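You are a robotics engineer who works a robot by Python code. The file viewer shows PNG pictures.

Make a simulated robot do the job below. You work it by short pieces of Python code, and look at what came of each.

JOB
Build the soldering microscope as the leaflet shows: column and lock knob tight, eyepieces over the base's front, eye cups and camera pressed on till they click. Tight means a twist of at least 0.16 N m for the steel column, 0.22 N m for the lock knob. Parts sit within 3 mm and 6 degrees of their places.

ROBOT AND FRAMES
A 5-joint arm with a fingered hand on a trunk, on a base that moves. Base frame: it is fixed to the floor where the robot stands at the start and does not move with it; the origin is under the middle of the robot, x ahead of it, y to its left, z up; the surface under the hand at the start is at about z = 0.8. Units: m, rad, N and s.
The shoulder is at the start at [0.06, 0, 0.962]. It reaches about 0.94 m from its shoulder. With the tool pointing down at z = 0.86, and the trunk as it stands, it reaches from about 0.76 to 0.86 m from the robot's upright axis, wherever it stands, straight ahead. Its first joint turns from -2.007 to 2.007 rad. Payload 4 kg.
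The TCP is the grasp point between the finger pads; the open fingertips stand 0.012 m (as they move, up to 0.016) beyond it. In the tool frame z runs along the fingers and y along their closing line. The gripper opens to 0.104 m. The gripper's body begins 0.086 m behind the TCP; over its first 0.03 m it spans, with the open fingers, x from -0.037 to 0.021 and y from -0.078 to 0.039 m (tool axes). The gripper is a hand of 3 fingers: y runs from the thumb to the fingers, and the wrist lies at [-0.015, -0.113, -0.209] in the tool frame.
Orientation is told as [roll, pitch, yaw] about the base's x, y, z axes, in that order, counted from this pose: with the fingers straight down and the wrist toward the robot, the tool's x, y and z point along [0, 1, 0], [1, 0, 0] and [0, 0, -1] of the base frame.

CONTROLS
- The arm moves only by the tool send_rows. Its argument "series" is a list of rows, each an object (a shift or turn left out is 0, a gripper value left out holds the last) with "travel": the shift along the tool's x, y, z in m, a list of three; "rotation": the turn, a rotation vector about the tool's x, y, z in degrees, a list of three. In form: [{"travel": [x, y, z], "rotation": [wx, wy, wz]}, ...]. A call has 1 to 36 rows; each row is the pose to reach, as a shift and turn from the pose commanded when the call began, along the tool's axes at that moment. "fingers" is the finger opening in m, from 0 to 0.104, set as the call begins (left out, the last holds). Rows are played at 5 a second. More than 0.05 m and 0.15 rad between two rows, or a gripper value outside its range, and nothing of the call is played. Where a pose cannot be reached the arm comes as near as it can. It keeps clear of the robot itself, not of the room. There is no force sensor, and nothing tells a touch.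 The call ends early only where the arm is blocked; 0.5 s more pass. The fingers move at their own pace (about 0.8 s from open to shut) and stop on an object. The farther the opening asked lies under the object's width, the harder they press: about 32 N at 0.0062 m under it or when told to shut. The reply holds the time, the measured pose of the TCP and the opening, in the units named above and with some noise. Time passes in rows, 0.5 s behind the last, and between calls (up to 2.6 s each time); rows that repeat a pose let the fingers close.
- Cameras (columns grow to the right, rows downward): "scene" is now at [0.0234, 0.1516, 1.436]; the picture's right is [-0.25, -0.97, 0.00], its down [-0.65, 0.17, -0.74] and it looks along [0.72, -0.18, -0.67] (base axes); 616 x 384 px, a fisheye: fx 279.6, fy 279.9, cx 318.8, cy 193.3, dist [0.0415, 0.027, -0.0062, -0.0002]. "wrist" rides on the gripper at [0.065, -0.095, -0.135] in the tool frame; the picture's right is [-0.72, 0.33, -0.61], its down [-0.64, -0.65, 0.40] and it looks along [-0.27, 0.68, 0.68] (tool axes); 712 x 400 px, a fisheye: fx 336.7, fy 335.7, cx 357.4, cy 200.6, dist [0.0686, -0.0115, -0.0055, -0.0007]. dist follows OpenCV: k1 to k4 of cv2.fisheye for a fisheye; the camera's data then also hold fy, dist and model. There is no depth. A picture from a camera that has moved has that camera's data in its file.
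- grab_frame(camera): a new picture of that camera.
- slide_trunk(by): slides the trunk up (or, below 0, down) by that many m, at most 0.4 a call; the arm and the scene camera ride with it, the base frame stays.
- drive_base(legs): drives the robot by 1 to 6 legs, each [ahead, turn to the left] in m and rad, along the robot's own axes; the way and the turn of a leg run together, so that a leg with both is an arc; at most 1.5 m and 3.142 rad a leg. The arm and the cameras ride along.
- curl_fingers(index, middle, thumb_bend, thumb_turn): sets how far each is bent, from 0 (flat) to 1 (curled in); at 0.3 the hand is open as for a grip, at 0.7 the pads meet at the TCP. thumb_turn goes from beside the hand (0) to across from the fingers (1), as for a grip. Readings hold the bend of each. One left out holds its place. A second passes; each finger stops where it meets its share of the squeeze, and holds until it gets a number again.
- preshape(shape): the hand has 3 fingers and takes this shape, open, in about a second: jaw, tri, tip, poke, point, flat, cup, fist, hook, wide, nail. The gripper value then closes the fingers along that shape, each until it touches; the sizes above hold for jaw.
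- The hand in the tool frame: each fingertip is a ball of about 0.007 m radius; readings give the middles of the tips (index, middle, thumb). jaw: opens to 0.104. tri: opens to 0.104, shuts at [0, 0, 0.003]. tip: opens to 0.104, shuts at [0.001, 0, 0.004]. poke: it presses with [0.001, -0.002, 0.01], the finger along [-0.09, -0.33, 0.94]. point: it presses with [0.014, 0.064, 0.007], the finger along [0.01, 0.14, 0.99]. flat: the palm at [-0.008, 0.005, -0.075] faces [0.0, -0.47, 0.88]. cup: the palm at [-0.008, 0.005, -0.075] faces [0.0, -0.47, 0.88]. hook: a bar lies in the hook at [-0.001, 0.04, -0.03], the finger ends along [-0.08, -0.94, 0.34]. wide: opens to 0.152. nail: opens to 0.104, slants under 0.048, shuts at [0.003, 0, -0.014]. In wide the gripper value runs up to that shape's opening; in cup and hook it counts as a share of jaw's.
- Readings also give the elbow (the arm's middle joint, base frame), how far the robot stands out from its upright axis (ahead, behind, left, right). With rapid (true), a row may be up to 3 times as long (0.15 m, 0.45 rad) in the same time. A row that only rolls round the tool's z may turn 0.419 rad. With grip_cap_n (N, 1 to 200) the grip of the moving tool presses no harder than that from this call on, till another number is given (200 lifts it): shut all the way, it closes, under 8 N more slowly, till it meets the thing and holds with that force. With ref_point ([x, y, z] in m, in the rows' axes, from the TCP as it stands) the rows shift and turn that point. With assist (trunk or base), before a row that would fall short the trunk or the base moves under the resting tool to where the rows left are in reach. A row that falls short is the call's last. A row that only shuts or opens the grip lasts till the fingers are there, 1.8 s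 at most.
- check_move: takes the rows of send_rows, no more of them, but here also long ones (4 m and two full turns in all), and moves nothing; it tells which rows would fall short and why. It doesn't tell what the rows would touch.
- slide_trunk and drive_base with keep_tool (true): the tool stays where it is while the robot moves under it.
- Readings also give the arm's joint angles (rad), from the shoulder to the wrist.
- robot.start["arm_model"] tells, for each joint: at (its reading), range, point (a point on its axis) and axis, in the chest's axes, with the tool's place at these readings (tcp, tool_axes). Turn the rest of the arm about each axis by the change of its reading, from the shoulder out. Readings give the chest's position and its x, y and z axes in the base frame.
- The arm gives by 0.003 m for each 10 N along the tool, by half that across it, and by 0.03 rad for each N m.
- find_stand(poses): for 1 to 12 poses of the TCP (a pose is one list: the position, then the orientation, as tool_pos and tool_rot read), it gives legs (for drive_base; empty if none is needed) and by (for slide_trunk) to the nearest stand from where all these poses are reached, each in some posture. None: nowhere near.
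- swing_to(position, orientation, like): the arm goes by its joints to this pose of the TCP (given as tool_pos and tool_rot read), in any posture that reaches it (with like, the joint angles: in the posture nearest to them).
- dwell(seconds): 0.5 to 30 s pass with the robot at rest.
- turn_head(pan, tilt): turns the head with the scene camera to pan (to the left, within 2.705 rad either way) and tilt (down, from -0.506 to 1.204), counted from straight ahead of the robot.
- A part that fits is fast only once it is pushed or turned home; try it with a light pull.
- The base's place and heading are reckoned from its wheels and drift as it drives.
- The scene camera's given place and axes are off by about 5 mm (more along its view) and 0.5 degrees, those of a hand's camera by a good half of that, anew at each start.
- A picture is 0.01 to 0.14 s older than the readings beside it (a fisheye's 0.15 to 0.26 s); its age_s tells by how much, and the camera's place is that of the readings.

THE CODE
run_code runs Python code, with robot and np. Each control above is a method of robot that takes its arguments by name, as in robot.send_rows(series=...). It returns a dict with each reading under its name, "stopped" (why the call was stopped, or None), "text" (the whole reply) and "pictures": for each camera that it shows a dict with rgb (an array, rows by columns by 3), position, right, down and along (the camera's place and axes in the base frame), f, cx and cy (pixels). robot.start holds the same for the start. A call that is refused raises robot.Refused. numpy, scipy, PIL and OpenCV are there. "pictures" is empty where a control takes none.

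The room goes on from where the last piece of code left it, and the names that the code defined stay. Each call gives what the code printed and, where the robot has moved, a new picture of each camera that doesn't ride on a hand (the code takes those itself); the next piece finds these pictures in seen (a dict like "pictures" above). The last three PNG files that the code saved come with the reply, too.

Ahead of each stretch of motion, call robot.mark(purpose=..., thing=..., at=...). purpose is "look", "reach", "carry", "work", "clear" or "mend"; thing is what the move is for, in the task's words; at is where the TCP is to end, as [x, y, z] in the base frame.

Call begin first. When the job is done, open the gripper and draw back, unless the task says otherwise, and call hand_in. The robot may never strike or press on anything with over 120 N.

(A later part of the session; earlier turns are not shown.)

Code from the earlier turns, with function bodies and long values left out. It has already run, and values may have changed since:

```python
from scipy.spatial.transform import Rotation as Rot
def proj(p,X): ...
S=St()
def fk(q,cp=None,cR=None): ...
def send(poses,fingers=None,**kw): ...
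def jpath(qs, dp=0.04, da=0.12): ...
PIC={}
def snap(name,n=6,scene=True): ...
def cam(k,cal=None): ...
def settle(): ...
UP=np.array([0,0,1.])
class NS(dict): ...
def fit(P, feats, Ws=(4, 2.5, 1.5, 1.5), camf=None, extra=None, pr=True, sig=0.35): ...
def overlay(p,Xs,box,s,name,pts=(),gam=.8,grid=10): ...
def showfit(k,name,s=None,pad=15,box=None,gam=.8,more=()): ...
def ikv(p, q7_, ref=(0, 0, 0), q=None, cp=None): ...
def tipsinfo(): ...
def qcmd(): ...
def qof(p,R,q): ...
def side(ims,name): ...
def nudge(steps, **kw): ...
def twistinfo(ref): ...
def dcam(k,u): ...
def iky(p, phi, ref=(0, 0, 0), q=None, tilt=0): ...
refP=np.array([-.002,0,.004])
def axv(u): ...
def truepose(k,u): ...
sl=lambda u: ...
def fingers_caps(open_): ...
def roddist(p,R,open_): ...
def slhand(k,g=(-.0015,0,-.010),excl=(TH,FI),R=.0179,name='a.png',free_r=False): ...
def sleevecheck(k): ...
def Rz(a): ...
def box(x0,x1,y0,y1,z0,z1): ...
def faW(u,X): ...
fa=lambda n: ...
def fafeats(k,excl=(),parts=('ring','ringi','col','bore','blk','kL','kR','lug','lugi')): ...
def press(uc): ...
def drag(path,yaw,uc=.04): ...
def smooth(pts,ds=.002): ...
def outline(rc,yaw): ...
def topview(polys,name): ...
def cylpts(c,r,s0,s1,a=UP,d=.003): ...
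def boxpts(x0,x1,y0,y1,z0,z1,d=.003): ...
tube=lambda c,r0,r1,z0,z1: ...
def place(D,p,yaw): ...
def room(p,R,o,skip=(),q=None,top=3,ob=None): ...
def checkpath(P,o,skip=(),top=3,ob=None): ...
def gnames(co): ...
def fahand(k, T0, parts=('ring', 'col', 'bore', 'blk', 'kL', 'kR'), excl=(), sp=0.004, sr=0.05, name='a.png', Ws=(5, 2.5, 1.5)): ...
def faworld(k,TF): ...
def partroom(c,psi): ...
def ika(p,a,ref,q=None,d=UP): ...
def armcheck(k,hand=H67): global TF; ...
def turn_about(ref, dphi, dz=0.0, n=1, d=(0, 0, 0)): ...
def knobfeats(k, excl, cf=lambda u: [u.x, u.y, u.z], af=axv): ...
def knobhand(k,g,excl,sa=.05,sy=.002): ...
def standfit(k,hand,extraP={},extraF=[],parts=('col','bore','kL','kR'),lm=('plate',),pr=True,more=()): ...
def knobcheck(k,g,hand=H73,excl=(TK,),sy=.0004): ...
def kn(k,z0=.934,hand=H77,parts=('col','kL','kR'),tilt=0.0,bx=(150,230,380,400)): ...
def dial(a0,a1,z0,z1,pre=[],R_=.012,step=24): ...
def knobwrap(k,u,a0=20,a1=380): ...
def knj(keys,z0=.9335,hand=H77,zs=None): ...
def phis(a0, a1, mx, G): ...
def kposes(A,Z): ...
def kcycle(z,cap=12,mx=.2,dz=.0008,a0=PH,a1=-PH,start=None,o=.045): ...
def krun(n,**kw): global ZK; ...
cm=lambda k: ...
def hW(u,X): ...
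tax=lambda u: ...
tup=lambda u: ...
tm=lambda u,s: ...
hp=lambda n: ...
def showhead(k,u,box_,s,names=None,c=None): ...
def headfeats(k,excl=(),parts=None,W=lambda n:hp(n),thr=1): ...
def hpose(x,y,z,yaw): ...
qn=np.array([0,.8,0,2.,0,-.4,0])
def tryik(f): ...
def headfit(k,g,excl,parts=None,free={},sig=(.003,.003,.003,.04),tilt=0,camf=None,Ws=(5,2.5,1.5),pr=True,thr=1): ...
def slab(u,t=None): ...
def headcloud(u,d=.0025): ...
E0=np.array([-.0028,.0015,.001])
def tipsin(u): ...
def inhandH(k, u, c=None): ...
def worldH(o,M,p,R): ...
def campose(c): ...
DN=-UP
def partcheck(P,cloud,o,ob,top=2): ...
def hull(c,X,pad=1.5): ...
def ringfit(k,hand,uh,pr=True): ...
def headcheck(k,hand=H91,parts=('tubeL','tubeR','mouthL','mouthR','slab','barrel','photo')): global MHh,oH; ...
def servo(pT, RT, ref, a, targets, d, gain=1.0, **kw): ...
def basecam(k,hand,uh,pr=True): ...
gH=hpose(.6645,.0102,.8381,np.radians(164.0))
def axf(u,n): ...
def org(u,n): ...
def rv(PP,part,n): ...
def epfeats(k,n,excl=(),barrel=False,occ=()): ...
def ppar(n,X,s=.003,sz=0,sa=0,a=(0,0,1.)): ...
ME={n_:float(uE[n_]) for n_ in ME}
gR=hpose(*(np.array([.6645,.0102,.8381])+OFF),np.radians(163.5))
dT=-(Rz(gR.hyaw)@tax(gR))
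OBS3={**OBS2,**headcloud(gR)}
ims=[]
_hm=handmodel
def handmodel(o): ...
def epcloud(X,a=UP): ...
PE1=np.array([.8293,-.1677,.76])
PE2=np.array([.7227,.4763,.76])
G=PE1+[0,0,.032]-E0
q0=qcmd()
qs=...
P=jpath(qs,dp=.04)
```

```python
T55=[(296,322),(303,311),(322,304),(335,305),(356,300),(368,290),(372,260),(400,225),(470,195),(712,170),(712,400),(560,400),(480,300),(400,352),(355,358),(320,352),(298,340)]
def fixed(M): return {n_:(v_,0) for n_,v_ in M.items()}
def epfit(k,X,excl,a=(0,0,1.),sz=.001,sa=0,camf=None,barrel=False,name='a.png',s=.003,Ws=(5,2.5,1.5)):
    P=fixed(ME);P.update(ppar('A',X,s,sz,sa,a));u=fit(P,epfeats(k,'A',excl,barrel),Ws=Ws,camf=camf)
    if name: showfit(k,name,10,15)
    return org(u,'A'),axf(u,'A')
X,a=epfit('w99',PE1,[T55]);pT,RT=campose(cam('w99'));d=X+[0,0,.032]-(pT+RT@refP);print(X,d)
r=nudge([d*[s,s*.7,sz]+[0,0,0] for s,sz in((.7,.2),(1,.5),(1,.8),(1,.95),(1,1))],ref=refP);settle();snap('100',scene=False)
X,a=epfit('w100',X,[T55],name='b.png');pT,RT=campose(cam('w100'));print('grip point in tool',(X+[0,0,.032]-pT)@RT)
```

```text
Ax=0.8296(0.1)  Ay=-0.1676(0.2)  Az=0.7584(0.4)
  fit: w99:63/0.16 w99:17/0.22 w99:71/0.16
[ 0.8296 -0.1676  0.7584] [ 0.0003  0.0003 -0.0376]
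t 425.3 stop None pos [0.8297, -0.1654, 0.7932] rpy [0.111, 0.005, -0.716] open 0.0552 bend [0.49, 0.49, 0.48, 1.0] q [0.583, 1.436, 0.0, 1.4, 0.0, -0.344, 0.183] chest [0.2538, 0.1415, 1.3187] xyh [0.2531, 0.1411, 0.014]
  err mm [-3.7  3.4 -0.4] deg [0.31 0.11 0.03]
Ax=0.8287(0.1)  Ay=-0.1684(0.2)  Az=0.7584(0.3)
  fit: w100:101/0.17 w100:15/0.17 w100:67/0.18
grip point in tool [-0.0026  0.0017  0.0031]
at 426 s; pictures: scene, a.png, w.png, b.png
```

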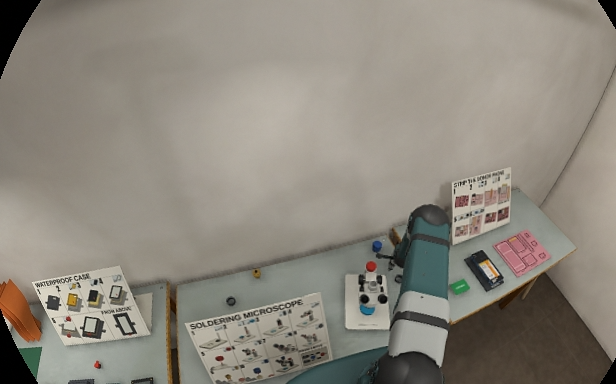

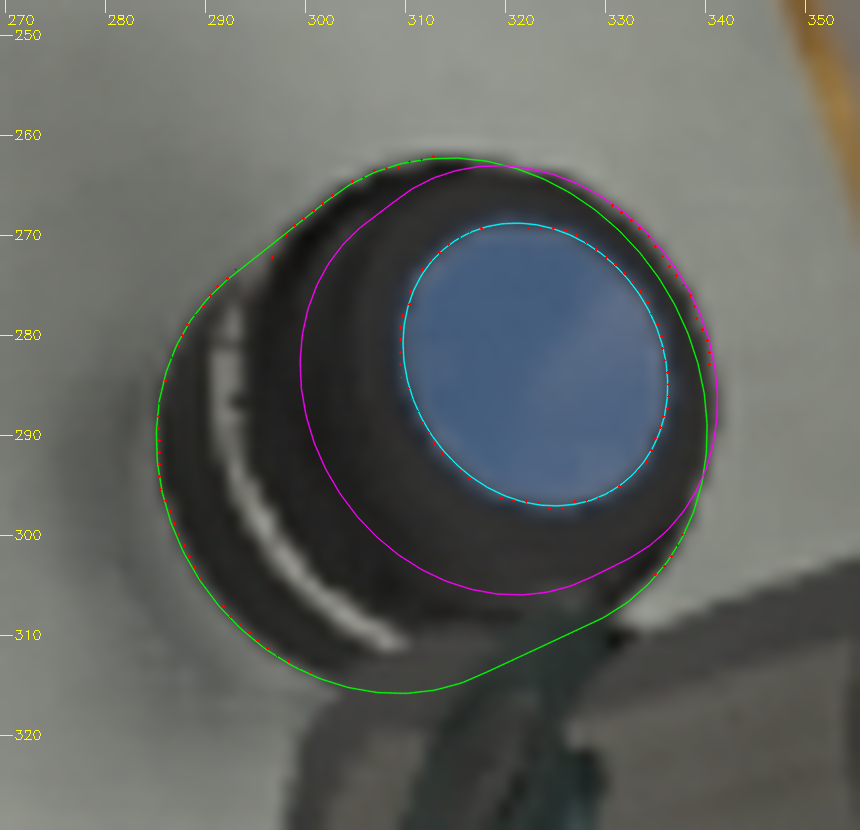

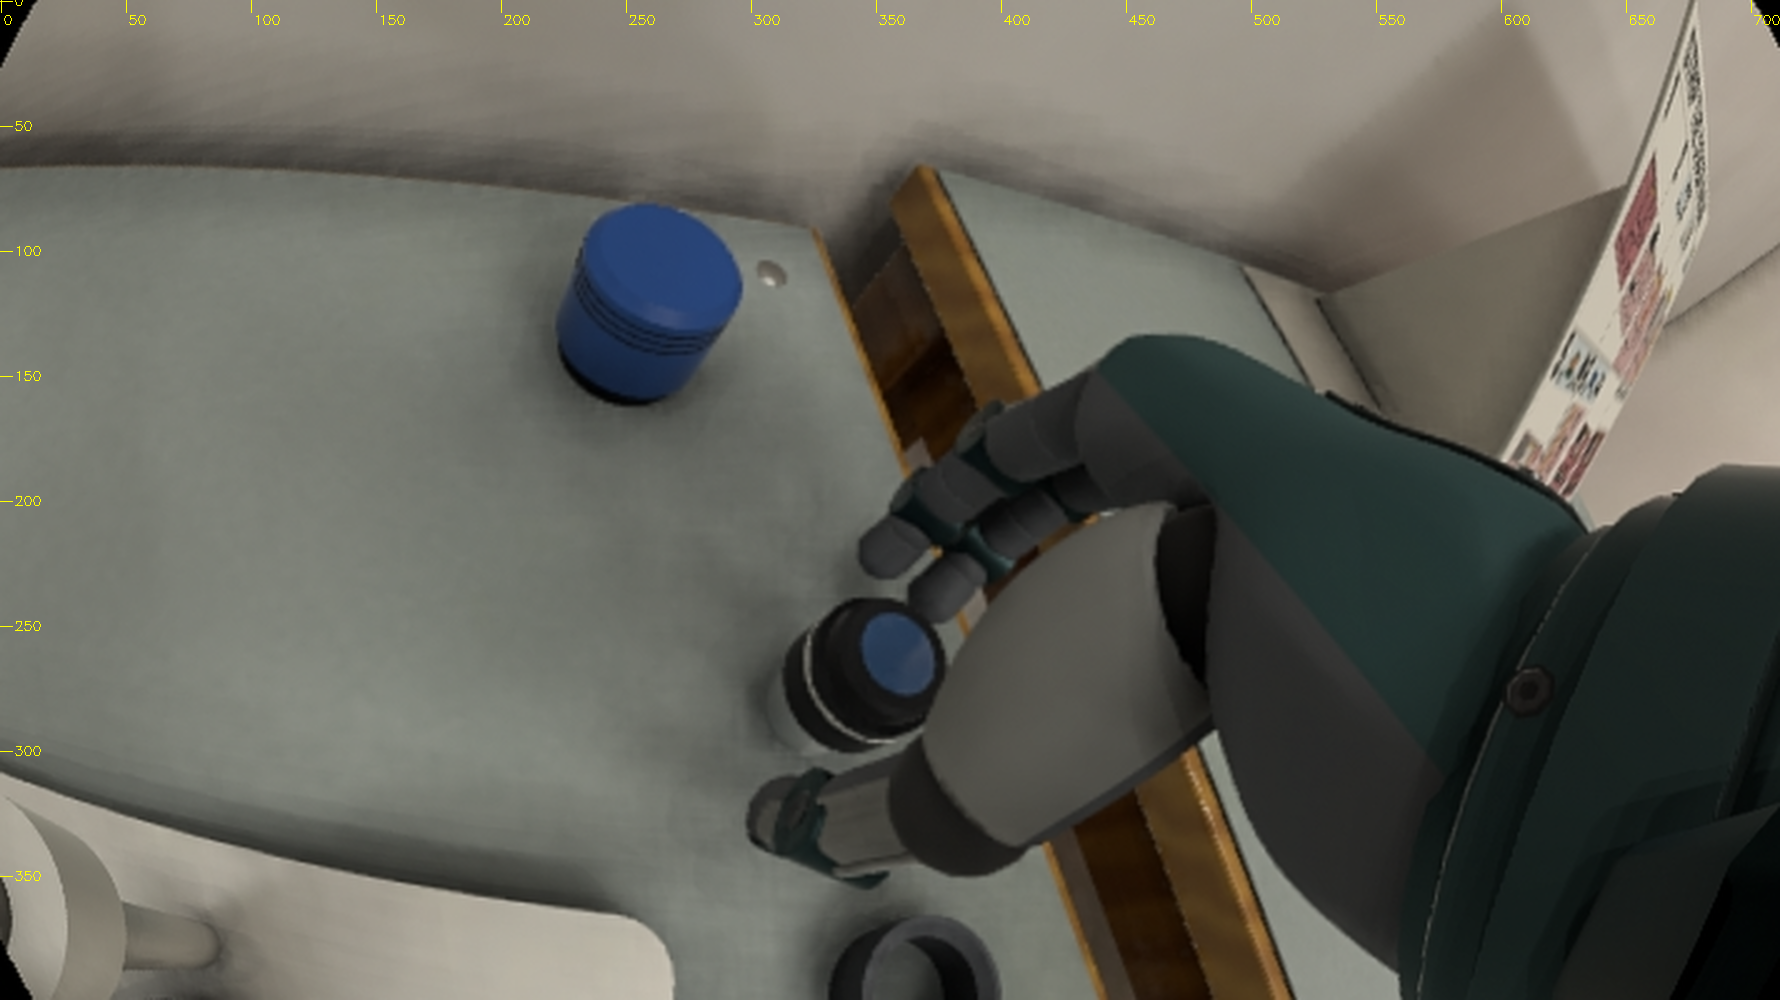

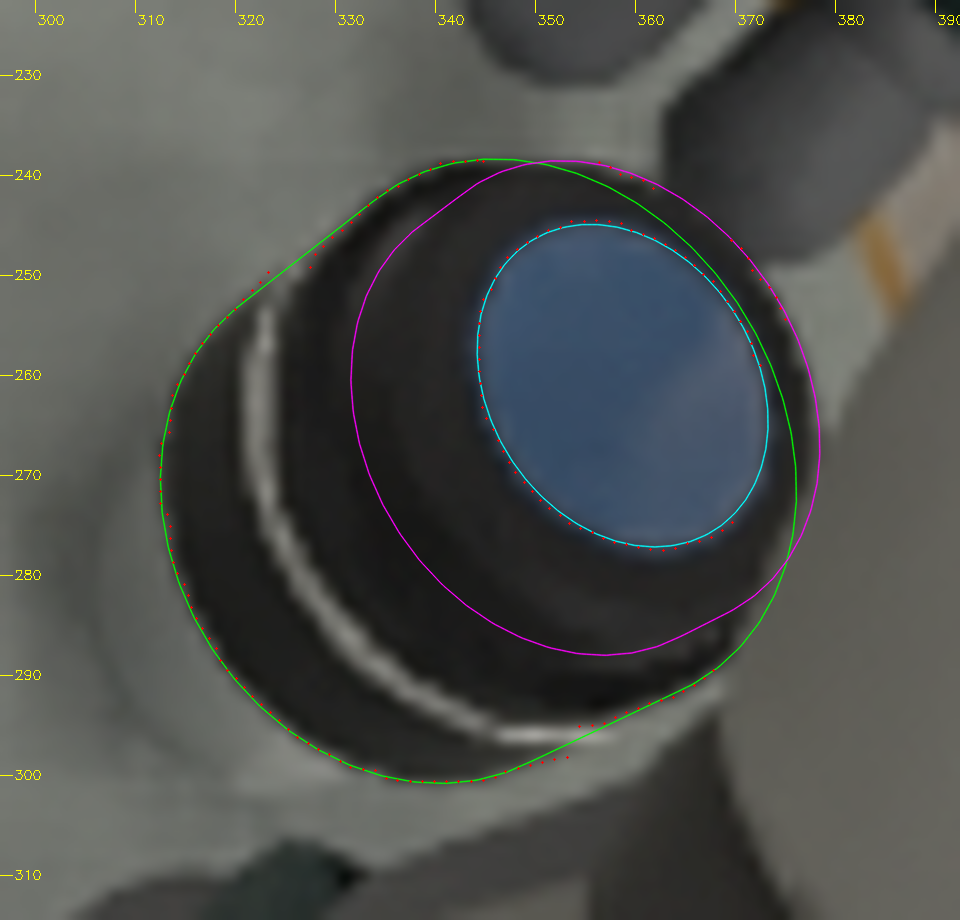

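```python
d=RT@[-.0004,.003,-.002];r=nudge([d],ref=refP,fingers=.04)
robot.mark(purpose='carry',thing='eyepiece',at=[.62,.055,.965])
r=nudge([[0,0,0]]*3,fingers=0,grip_cap_n=7)
r=nudge([[0,0,.002],[0,0,.012],[0,-.002,.03]],fingers=0,grip_cap_n=14);settle();snap('101',scene=False);tipsinfo()
T25=[(309,300),(318,287),(335,284),(366,286),(372,275),(380,250),(420,205),(712,170),(712,400),(560,400),(482,292),(410,340),(385,345),(350,337),(322,325),(310,316)]
pT,RT=campose(cam('w101'));X,a=epfit('w101',pT+RT@[-.002,-.0016,.004]-[0,0,.031],[T25],sz=.003,sa=.06,name='b.png');oE=(X-pT)@RT;aE=-(a@RT);print('tip in hand',oE,'axis',aE)
```

```text
t 426.4 stop None pos [0.8301, -0.1671, 0.7965] rpy [0.111, 0.005, -0.716] open 0.0429 bend [0.54, 0.54, 0.53, 1.0] q [0.585, 1.435, 0.0, 1.395, 0.0, -0.335, 0.182] chest [0.2538, 0.1415, 1.3187] xyh [0.2531, 0.1411, 0.014]
  err mm [-5.2  4.2  1. ] deg [0.31 0.11 0.14]
t 428.0 stop None pos [0.83, -0.167, 0.7962] rpy [0.111, 0.005, -0.716] open 0.0262 bend [0.61, 0.61, 0.6, 1.0] q [0.585, 1.435, 0.0, 1.395, 0.0, -0.337, 0.182] chest [0.2539, 0.1414, 1.3187] xyh [0.2531, 0.1411, 0.014]
  err mm [-5.3  4.3  0.7] deg [0.31 0.11 0.14]
t 429.2 stop None pos [0.8325, -0.1703, 0.8251] rpy [0.11, 0.004, -0.717] open 0.0251 bend [0.61, 0.62, 0.59, 1.0] q [0.588, 1.351, 0.0, 1.466, 0.0, -0.325, 0.178] chest [0.254, 0.1414, 1.3187] xyh [0.2531, 0.1411, 0.014]
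  err mm [-2.8  3.  -0.4] deg [0.23 0.1  0.25]
t 429.7 bend [0.61, 0.62, 0.59, 1.0] open 0.0251 tips [[0.0057, 0.0184, 0.004], [-0.0113, 0.0183, 0.0042], [0.0001, -0.021, 0.0029]] h [ 0.0123  0.0121 -0.0185] v [ 0.0143  0.0144 -0.0103]
Ax=0.8305(0.3)  Ay=-0.1729(0.3)  Az=0.7893(0.4)  Aa=0.0061(6.5)  Ab=-0.0225(5.4)
  fit: w101:57/0.13 w101:22/0.22 w101:80/0.12
tip in hand [-0.005  -0.0002  0.0363] axis [-0.0922 -0.015   0.9957]
at 430 s; pictures: scene, w.png, b.png
```

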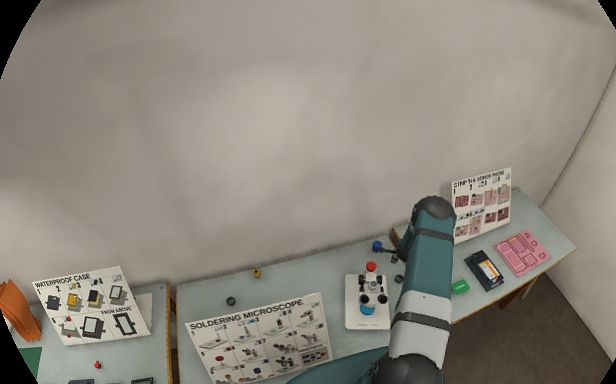

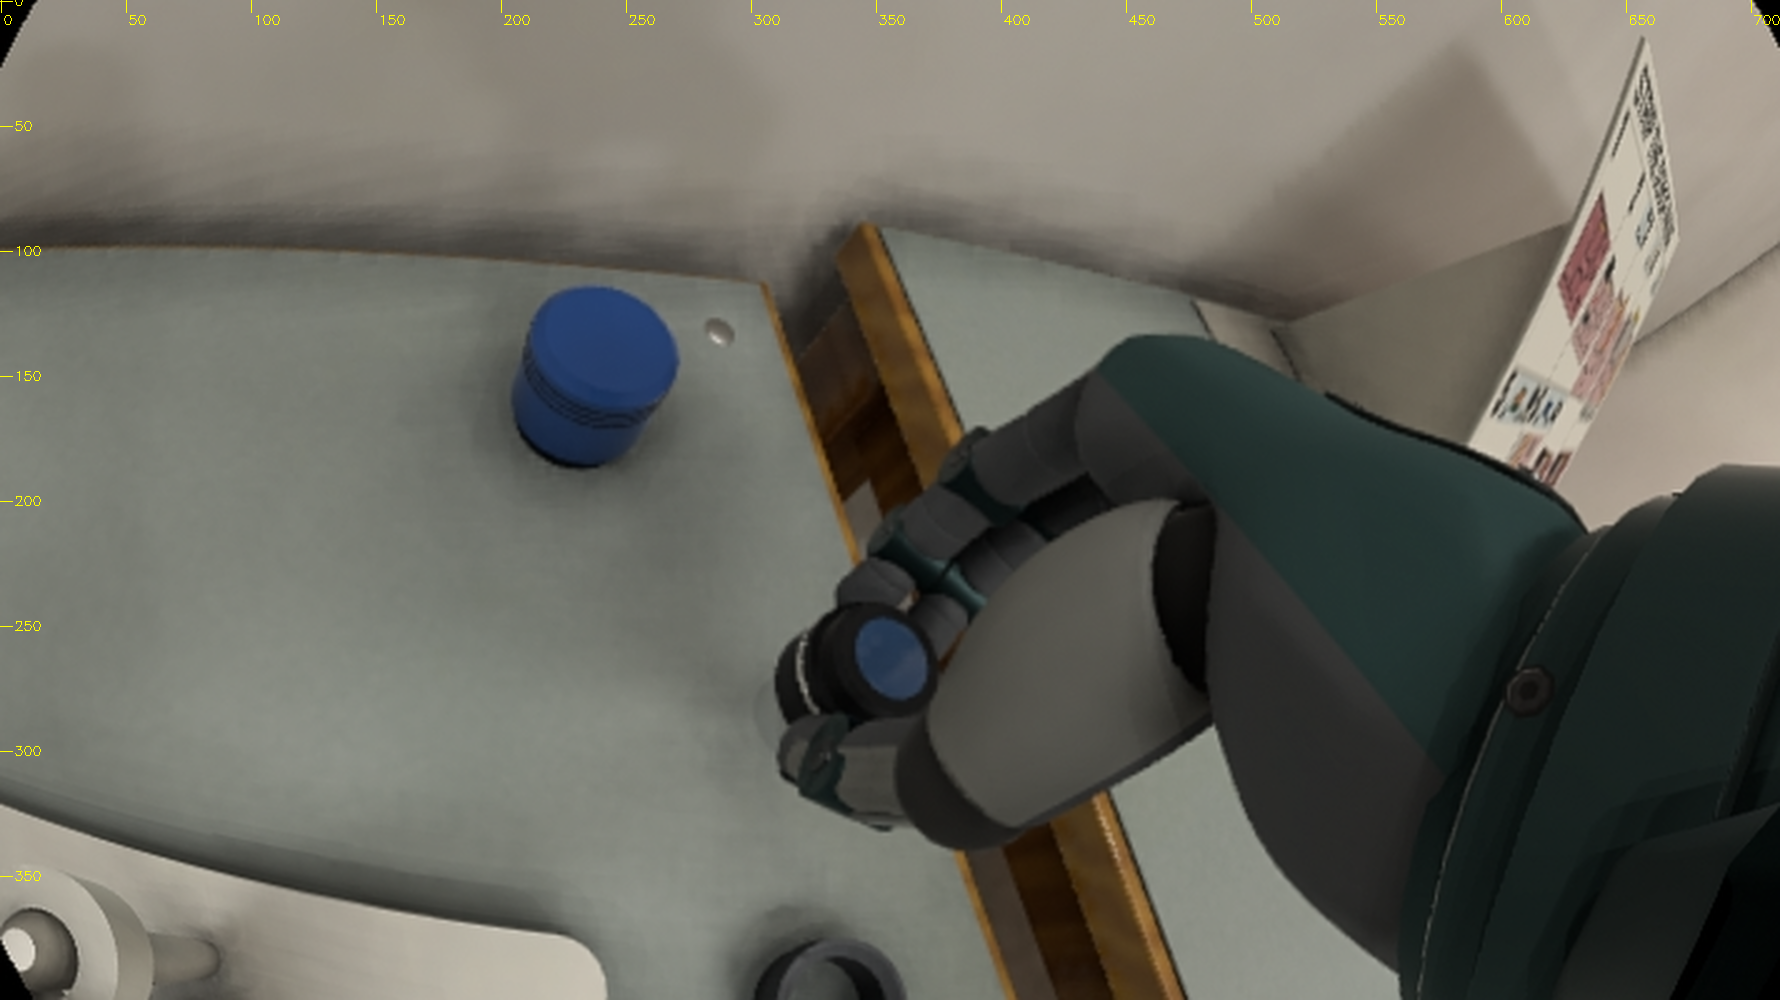

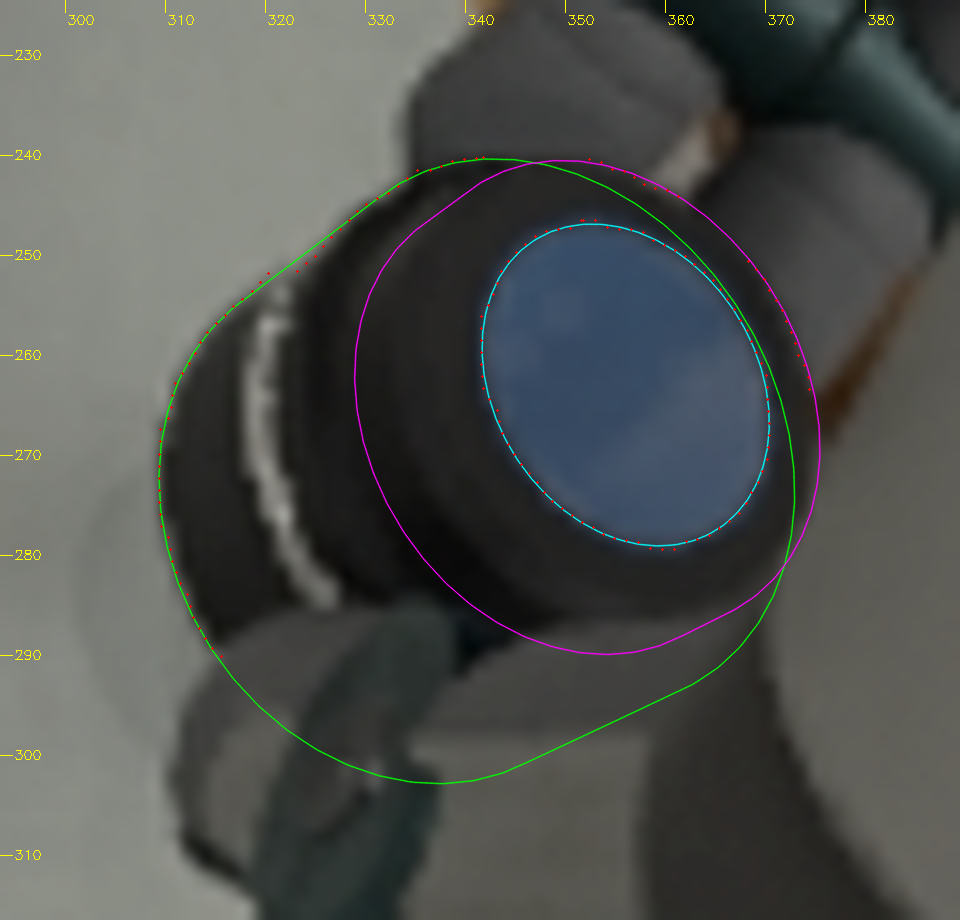

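```python
def mouth(g,s): return hW(g,tm(g,s))
def tdir(g): return hW(g,[0,0,0])-hW(g,tax(g))
OBS4={k:v for k,v in OBS3.items() if k!='ep1'}
qI=ika(mouth(gR,-1)-dT*.014-E0,aE,oE,np.array([.25,.65,0,2.4,0,.1,-2.88]),dT);print(qI.round(2))
q0=qcmd();qa=iky([.825,-.165,.93],np.radians(-2),refP,q0)
qb=ikv([.765,-.085,1.02],-1.3,refP,qa);qc=ikv([.66,.03,1.035],-2.5,refP,qb);qd=ika(mouth(gR,-1)-dT*.04+[0,0,.005]-E0,aE,oE,qI,dT)
P=jpath([q0,qa,qb,qc,qd,qI],dp=.05,da=.27);cloudE=epcloud(oE,-aE);partcheck(P,cloudE,.025,OBS4);print([qof(p,R,qI)[3].round(2) for p,R in P[-6:]])
```

```text
[ 0.22  0.61  0.    2.47  0.    0.12 -2.92]
[ 0.835 -0.173  0.85 ] part: cup1 60.9 base 70.3 low 0.813 | hand: knob-cam 57.3 | column-cam 72.2
[ 0.827 -0.167  0.898] part: cup1 92.2 base 97.5 low 0.861 | hand: knob-thumb 93.1 | collar-thumb 97.7
[ 0.829 -0.164  0.945] part: knob 122.6 collar 122.9 low 0.908 | hand: knob-thumb 107.8 | collar-thumb 114.5
[ 0.817 -0.149  0.959] part: knob 106.5 collar 109.7 low 0.921 | hand: knob-thumb 103.0 | collar-thumb 108.6
[ 0.798 -0.131  0.965] part: knob 85.1 collar 90.7 low 0.927 | hand: knob-thumb 88.9 | collar-thumb 97.4
[ 0.778 -0.113  0.973] part: knob 69.1 knobs 77.6 low 0.936 | hand: knob-index 69.6 | collar-index 78.7
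[ 0.762 -0.098  0.986] part: knob 63.6 knobs 72.0 low 0.950 | hand: knob-index 57.2 | collar-index 71.3
[ 0.755 -0.087  1.004] part: knob 69.2 knobs 79.2 low 0.968 | hand: knob-index 61.6 | column-index 76.0
[ 0.766 -0.082  1.025] part: knob 80.4 collar 95.9 low 0.989 | hand: knob-index 78.5 | column-index 91.2
[ 0.777 -0.071  1.045] part: knob 92.8 column 107.1 low 1.009 | hand: knob-index 96.0 | column-index 107.0
[ 0.768 -0.05   1.058] part: knob 97.1 column 108.9 low 1.023 | hand: knob-index 107.1 | photo-index 114.9
[ 0.743 -0.023  1.062] part: knob 97.9 photo 100.0 low 1.026 | hand: photo-index 97.4 | knob-index 111.0
[0.706 0.004 1.056] part: photo 72.5 body 96.5 low 1.020 | hand: photo-index 81.2 | tubes-index 98.3
[0.665 0.027 1.042] part: photo 54.0 tubes 66.8 low 1.006 | hand: tubes-index 65.9 | photo-index 71.0
[0.623 0.046 1.024] part: tubes 33.8 photo 53.1 low 0.988 | hand: tubes-middle 54.1 | slab-middle 79.4
[0.595 0.06  1.009] part: tubes 35.7 slab 61.3 low 0.973 | hand: tubes-middle 60.4 | photo-thumb 85.5
[0.606 0.057 0.987] part: tubes 11.4 slab 37.0 low 0.951 | hand: tubes-middle 36.3 | slab-middle 61.5
[np.float64(1.98), np.float64(2.15), np.float64(2.31), np.float64(2.43), np.float64(2.52), np.float64(2.47)]
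at 430 s; pictures: none, as the robot has not moved
```

```python
robot.mark(purpose='carry',thing='eyepiece',at=P[-1][0].tolist())
r=send(P,rapid=True);settle();snap('102');twistinfo(oE)
```

```text
t 433.5 stop None pos [0.6024, 0.062, 0.9872] rpy [0.018, 0.587, 2.717] open 0.0251 bend [0.61, 0.62, 0.59, 1.0] q [0.202, 0.609, 0.0, 2.475, 0.0, 0.115, -2.897] chest [0.254, 0.1415, 1.3187] xyh [0.2532, 0.1411, 0.014]
  err mm [-3.6  4.9 -0.1] deg [-0.05  0.26 -0.16]
ref [0.6206 0.0575 0.9577] err mm [-5.8  4.8  0.5] rot err mrad [-0.6  2.1 -0.7] dq7 0.0173
t 434.0 bend [0.61, 0.62, 0.59, 1.0] open 0.0251 tips [[0.0057, 0.0184, 0.004], [-0.0113, 0.0183, 0.0042], [0.0013, -0.0215, 0.0037]] h [ 0.0123  0.0121 -0.0194] v [ 0.0143  0.0144 -0.01  ]
at 434 s; pictures: scene, w.png
```

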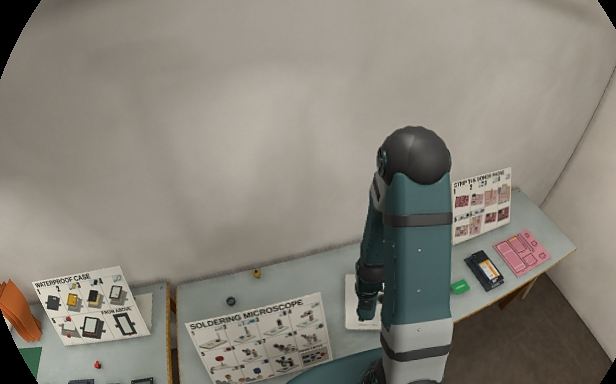

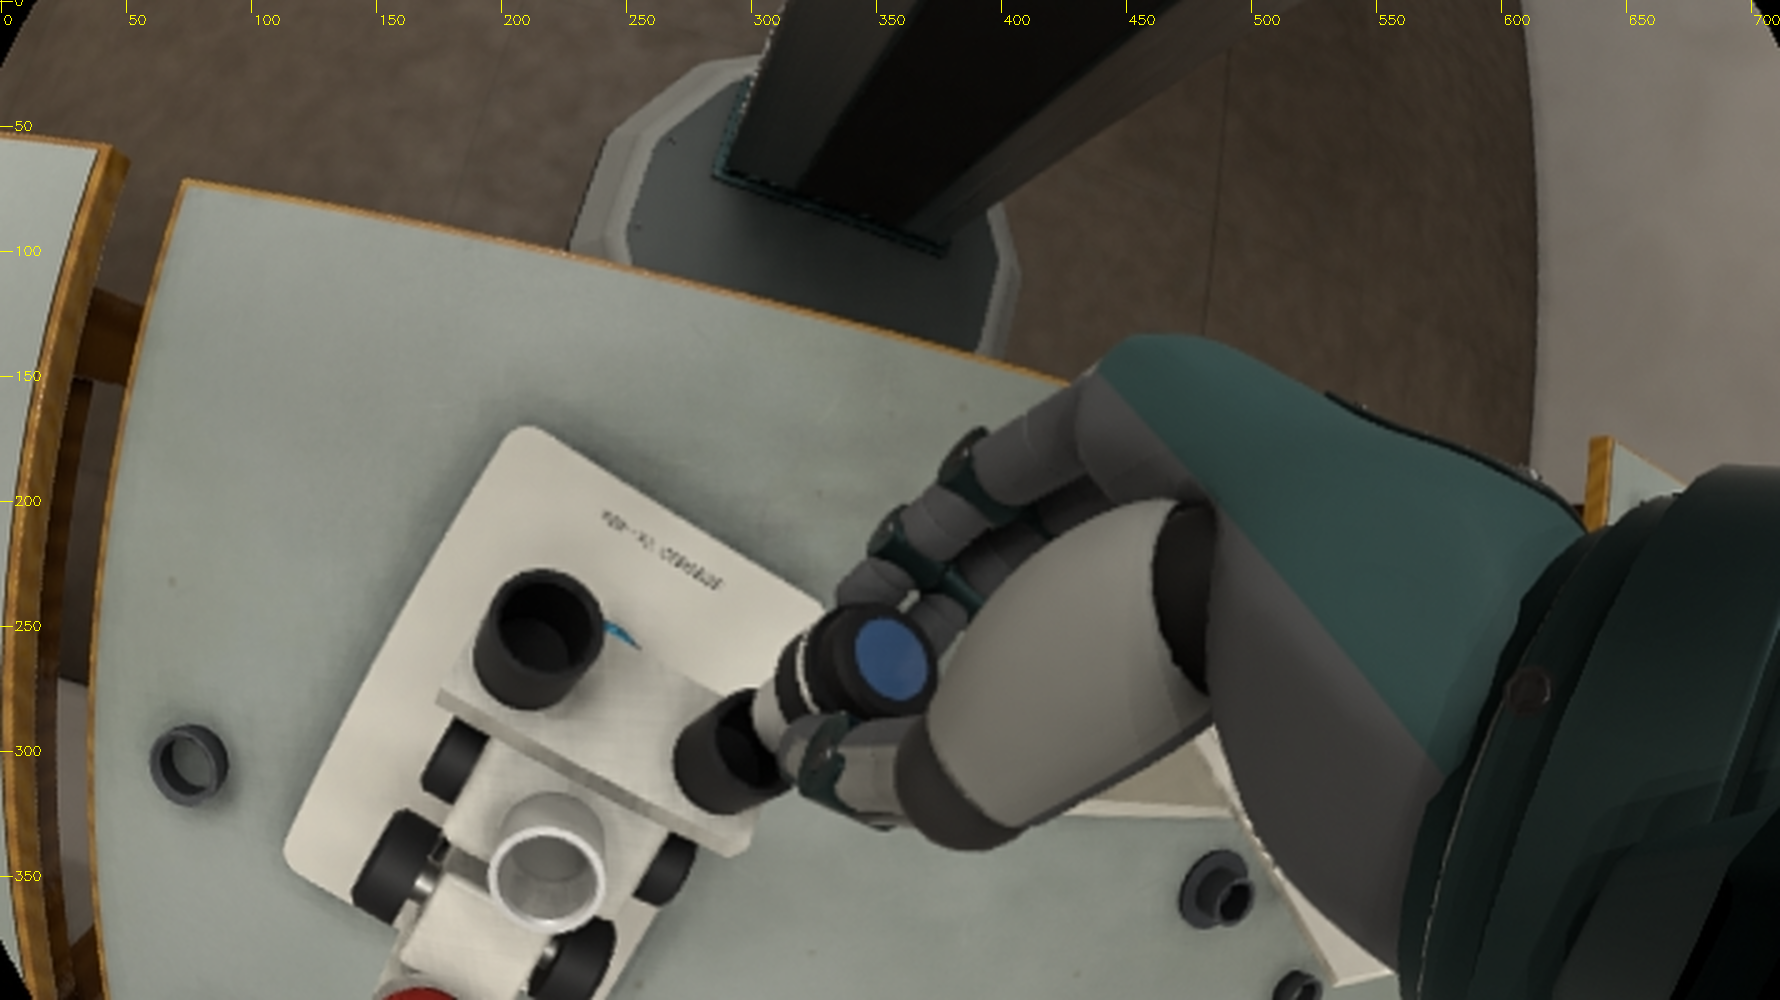

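```python
HALL=[(309,300),(318,287),(335,284),(333,236),(335,222),(380,165),(450,130),(712,170),(712,400),(560,400),(482,292),(410,340),(385,345),(350,337),(322,325),(310,316)]
def inscheck(k,s,PP=None,featf=None,hull_=None,o=None,a=None,parts=None,M=None,hand=HALL,thumb=T25,extra=[],sa=.03,box_=(255,225,390,345)):
    # true tool pose against the head, and the held part against the tube s (0: photo tube)
    global gH
    c=cam(k);pc,Rc=campose(c);ph=hull(c,hull_(pc+Rc@o,-(Rc@a)),2)
    ub=basecam(k,[hand,ph],gH,pr=False);cf=lambda k_,v:dcam(k_,ub)
    uh=headfit(k,gH,[hand,ph]+extra,parts=parts or('tubeL','tubeR','mouthL','mouthR','slab','photo','photoi','knobL','knobR'),tilt=.005,sig=(.001,.001,.001,.02),camf=cf);showfit(k,'a.png',box=(160,200,390,390))
    pT,RT=truepose(k,ub);P=fixed(M);P.update(ppar('A',pT+RT@o,.002,.002,sa,-(RT@a)/max(1e-9,-(RT@a)[2])));u=fit(P,featf(k,'A',[thumb]),Ws=(3,2,1.5),camf=cf);showfit(k,'b.png',box=box_)
    X,A_=org(u,'A'),-axf(u,'A');o,a=(X-pT)@RT,A_@RT
    m,d=(mouth(uh,s),tdir(uh)) if s else (hW(uh,[uh.hPu,0,uh.hPz]),DN)
    side_=Rz(uh.hyaw)@[0,-1,0];up_=np.cross(d,side_)*np.sign(np.cross(d,side_)@(UP if s else -Rz(uh.hyaw)[:,0]));B=np.array([side_,up_,d])
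    print('in hand',o.round(4),a.round(3),'| end off mouth mm (left, up/back, in)',(B@(X-m)*1e3).round(1),'axis deg',np.degrees(B[:2]@A_).round(1),'head yaw %.1f'%np.degrees(uh.hyaw),'true-cmd',((pT+RT@o-S.Cp-S.CR@o)*1e3).round(1))
    return NS(dict(p=pT,R=RT,o=o,a=a,m=m,d=d,uh=uh,B=B,X=X))
epf=lambda k,n,ex:epfeats(k,n,ex,True)
I=inscheck('w102',-1,featf=epf,hull_=epcloud,o=oE,a=aE,M=ME)
```

```text
hx=0.6644(0.2)  hy=0.0110(0.2)  hz=0.8378(0.2)  hyaw=2.8597(0.8)  hta=0.0009(1.9)  htb=0.0017(2.1)
  fit: w102:85/0.23 w102:136/0.19 w102:46/0.20 w102:84/0.39 w102:60/0.20 w102:105/0.19 w102:60/0.59 w102:33/0.17 w102:35/0.05
Ax=0.6214(0.1)  Ay=0.0570(0.1)  Az=0.9564(0.4)  Aa=-0.6660(5.3)  Ab=0.1965(4.0)
  fit: w102:59/0.14 w102:23/0.22 w102:79/0.13 w102:28/0.09
in hand [-0.0049 -0.0002  0.0365] [-0.088 -0.014  0.996] | end off mouth mm (left, up/back, in) [  1.   -3.6 -14.6] axis deg [-0.2 -0.1] head yaw 163.8 true-cmd [-5.1  4.4 -0.5]
at 434 s; pictures: a.png, b.png
```

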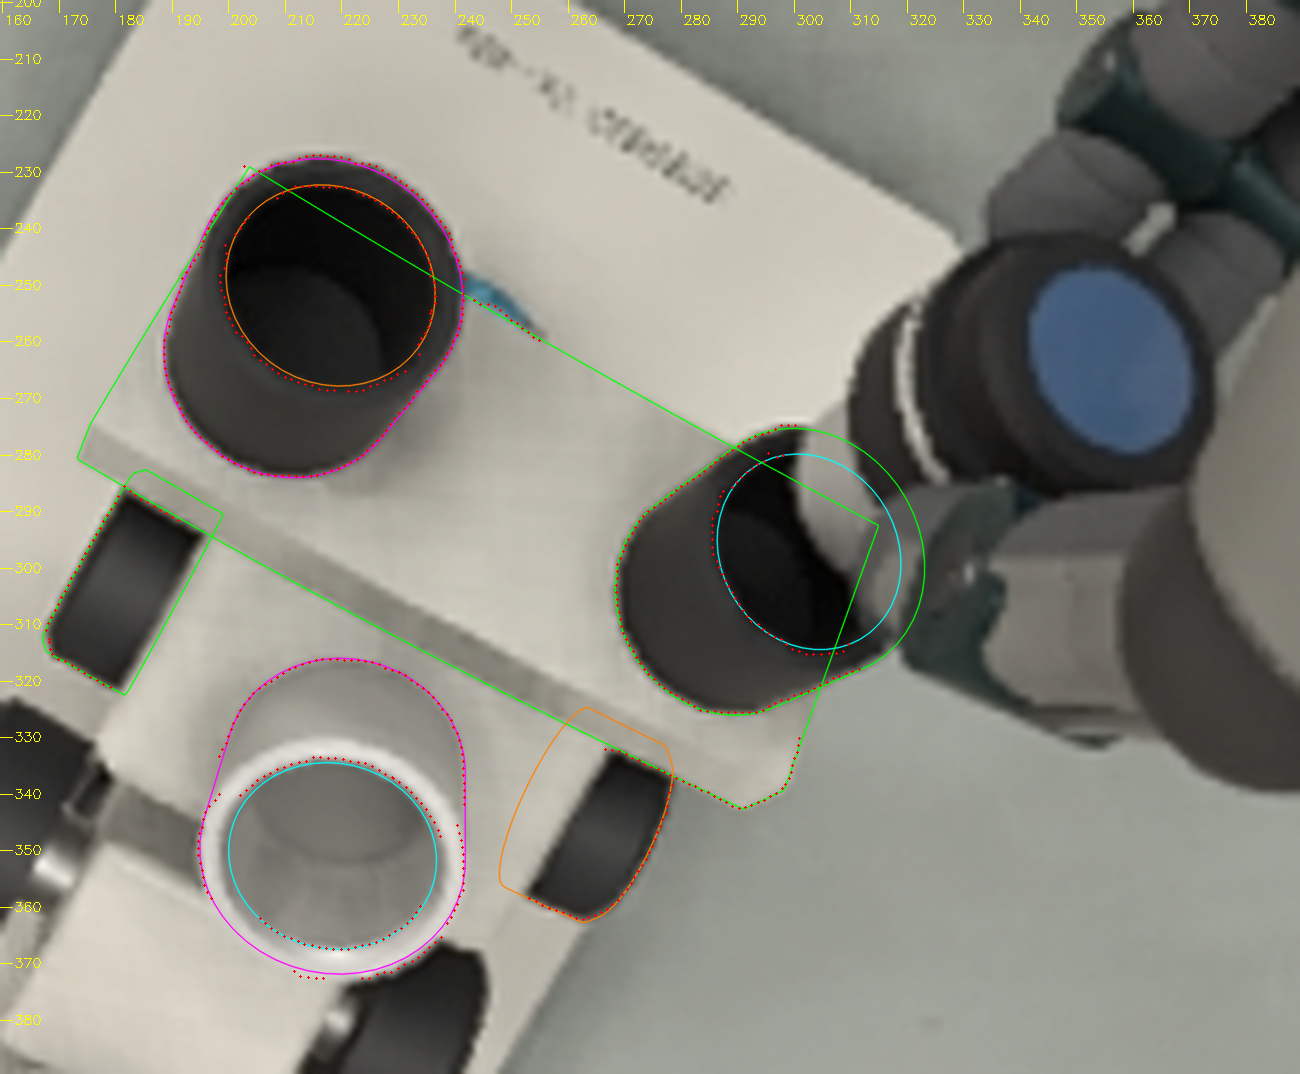

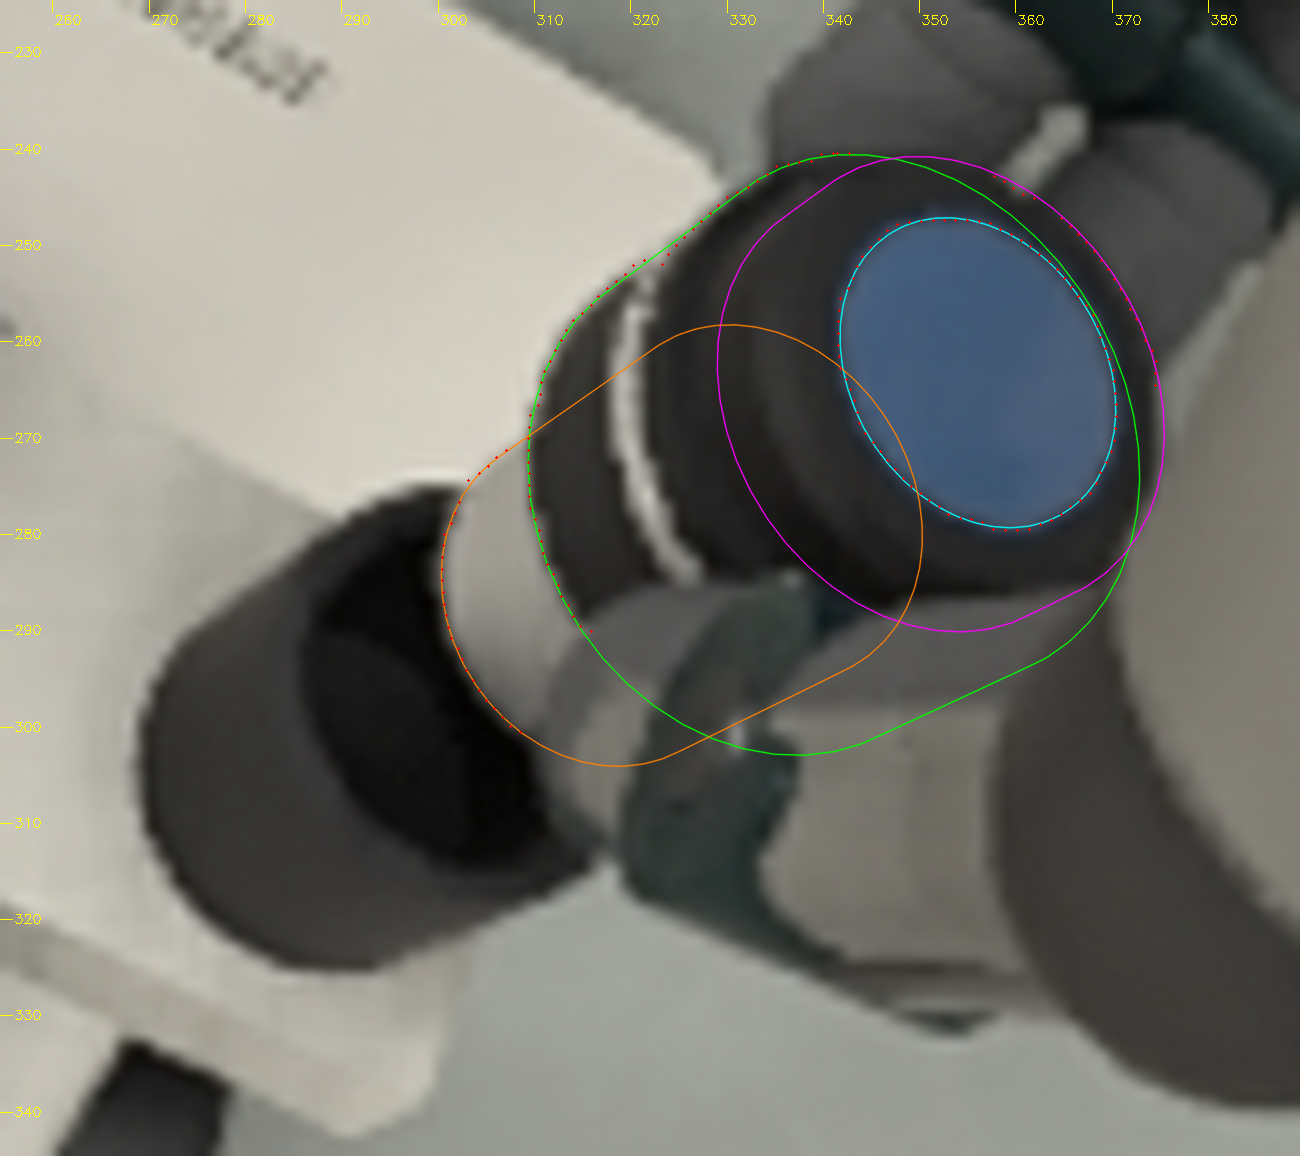

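```python
r=servo(I.p,I.R,I.o,I.a,[I.m-I.d*z+I.B[0]*.0003 for z in(.011,.006,.003)],I.d);settle();snap('103',scene=False)
I=inscheck('w103',-1,featf=epf,hull_=epcloud,o=I.o,a=I.a,M=ME)
```

```text
t 434.9 stop None pos [0.612, 0.0574, 0.979] rpy [0.018, 0.587, 2.717] open 0.0251 bend [0.61, 0.62, 0.59, 1.0] q [0.215, 0.642, 0.0, 2.438, 0.0, 0.122, -2.909] chest [0.2523, 0.1408, 1.3185] xyh [0.2531, 0.1411, 0.014]
  err mm [-2.9  3.8 -0.8] deg [-0.06  0.33 -0.44]
hx=0.6643(0.2)  hy=0.0114(0.2)  hz=0.8379(0.2)  hyaw=2.8603(0.8)  hta=0.0022(1.9)  htb=0.0029(2.2)
  fit: w103:70/0.18 w103:143/0.28 w103:0/0.00 w103:88/0.28 w103:47/0.17 w103:113/0.24 w103:54/0.54 w103:34/0.13 w103:39/0.06
Ax=0.6309(0.1)  Ay=0.0523(0.1)  Az=0.9498(0.4)  Aa=-0.6638(5.4)  Ab=0.2006(4.1)
  fit: w103:56/0.13 w103:22/0.22 w103:79/0.14 w103:29/0.13
in hand [-0.0049 -0.0001  0.0367] [-0.086 -0.014  0.996] | end off mouth mm (left, up/back, in) [-1.   1.1 -3. ] axis deg [-0.4 -0. ] head yaw 163.9 true-cmd [-4.5  3.1  0.4]
at 435 s; pictures: scene, w.png, a.png, b.png
```

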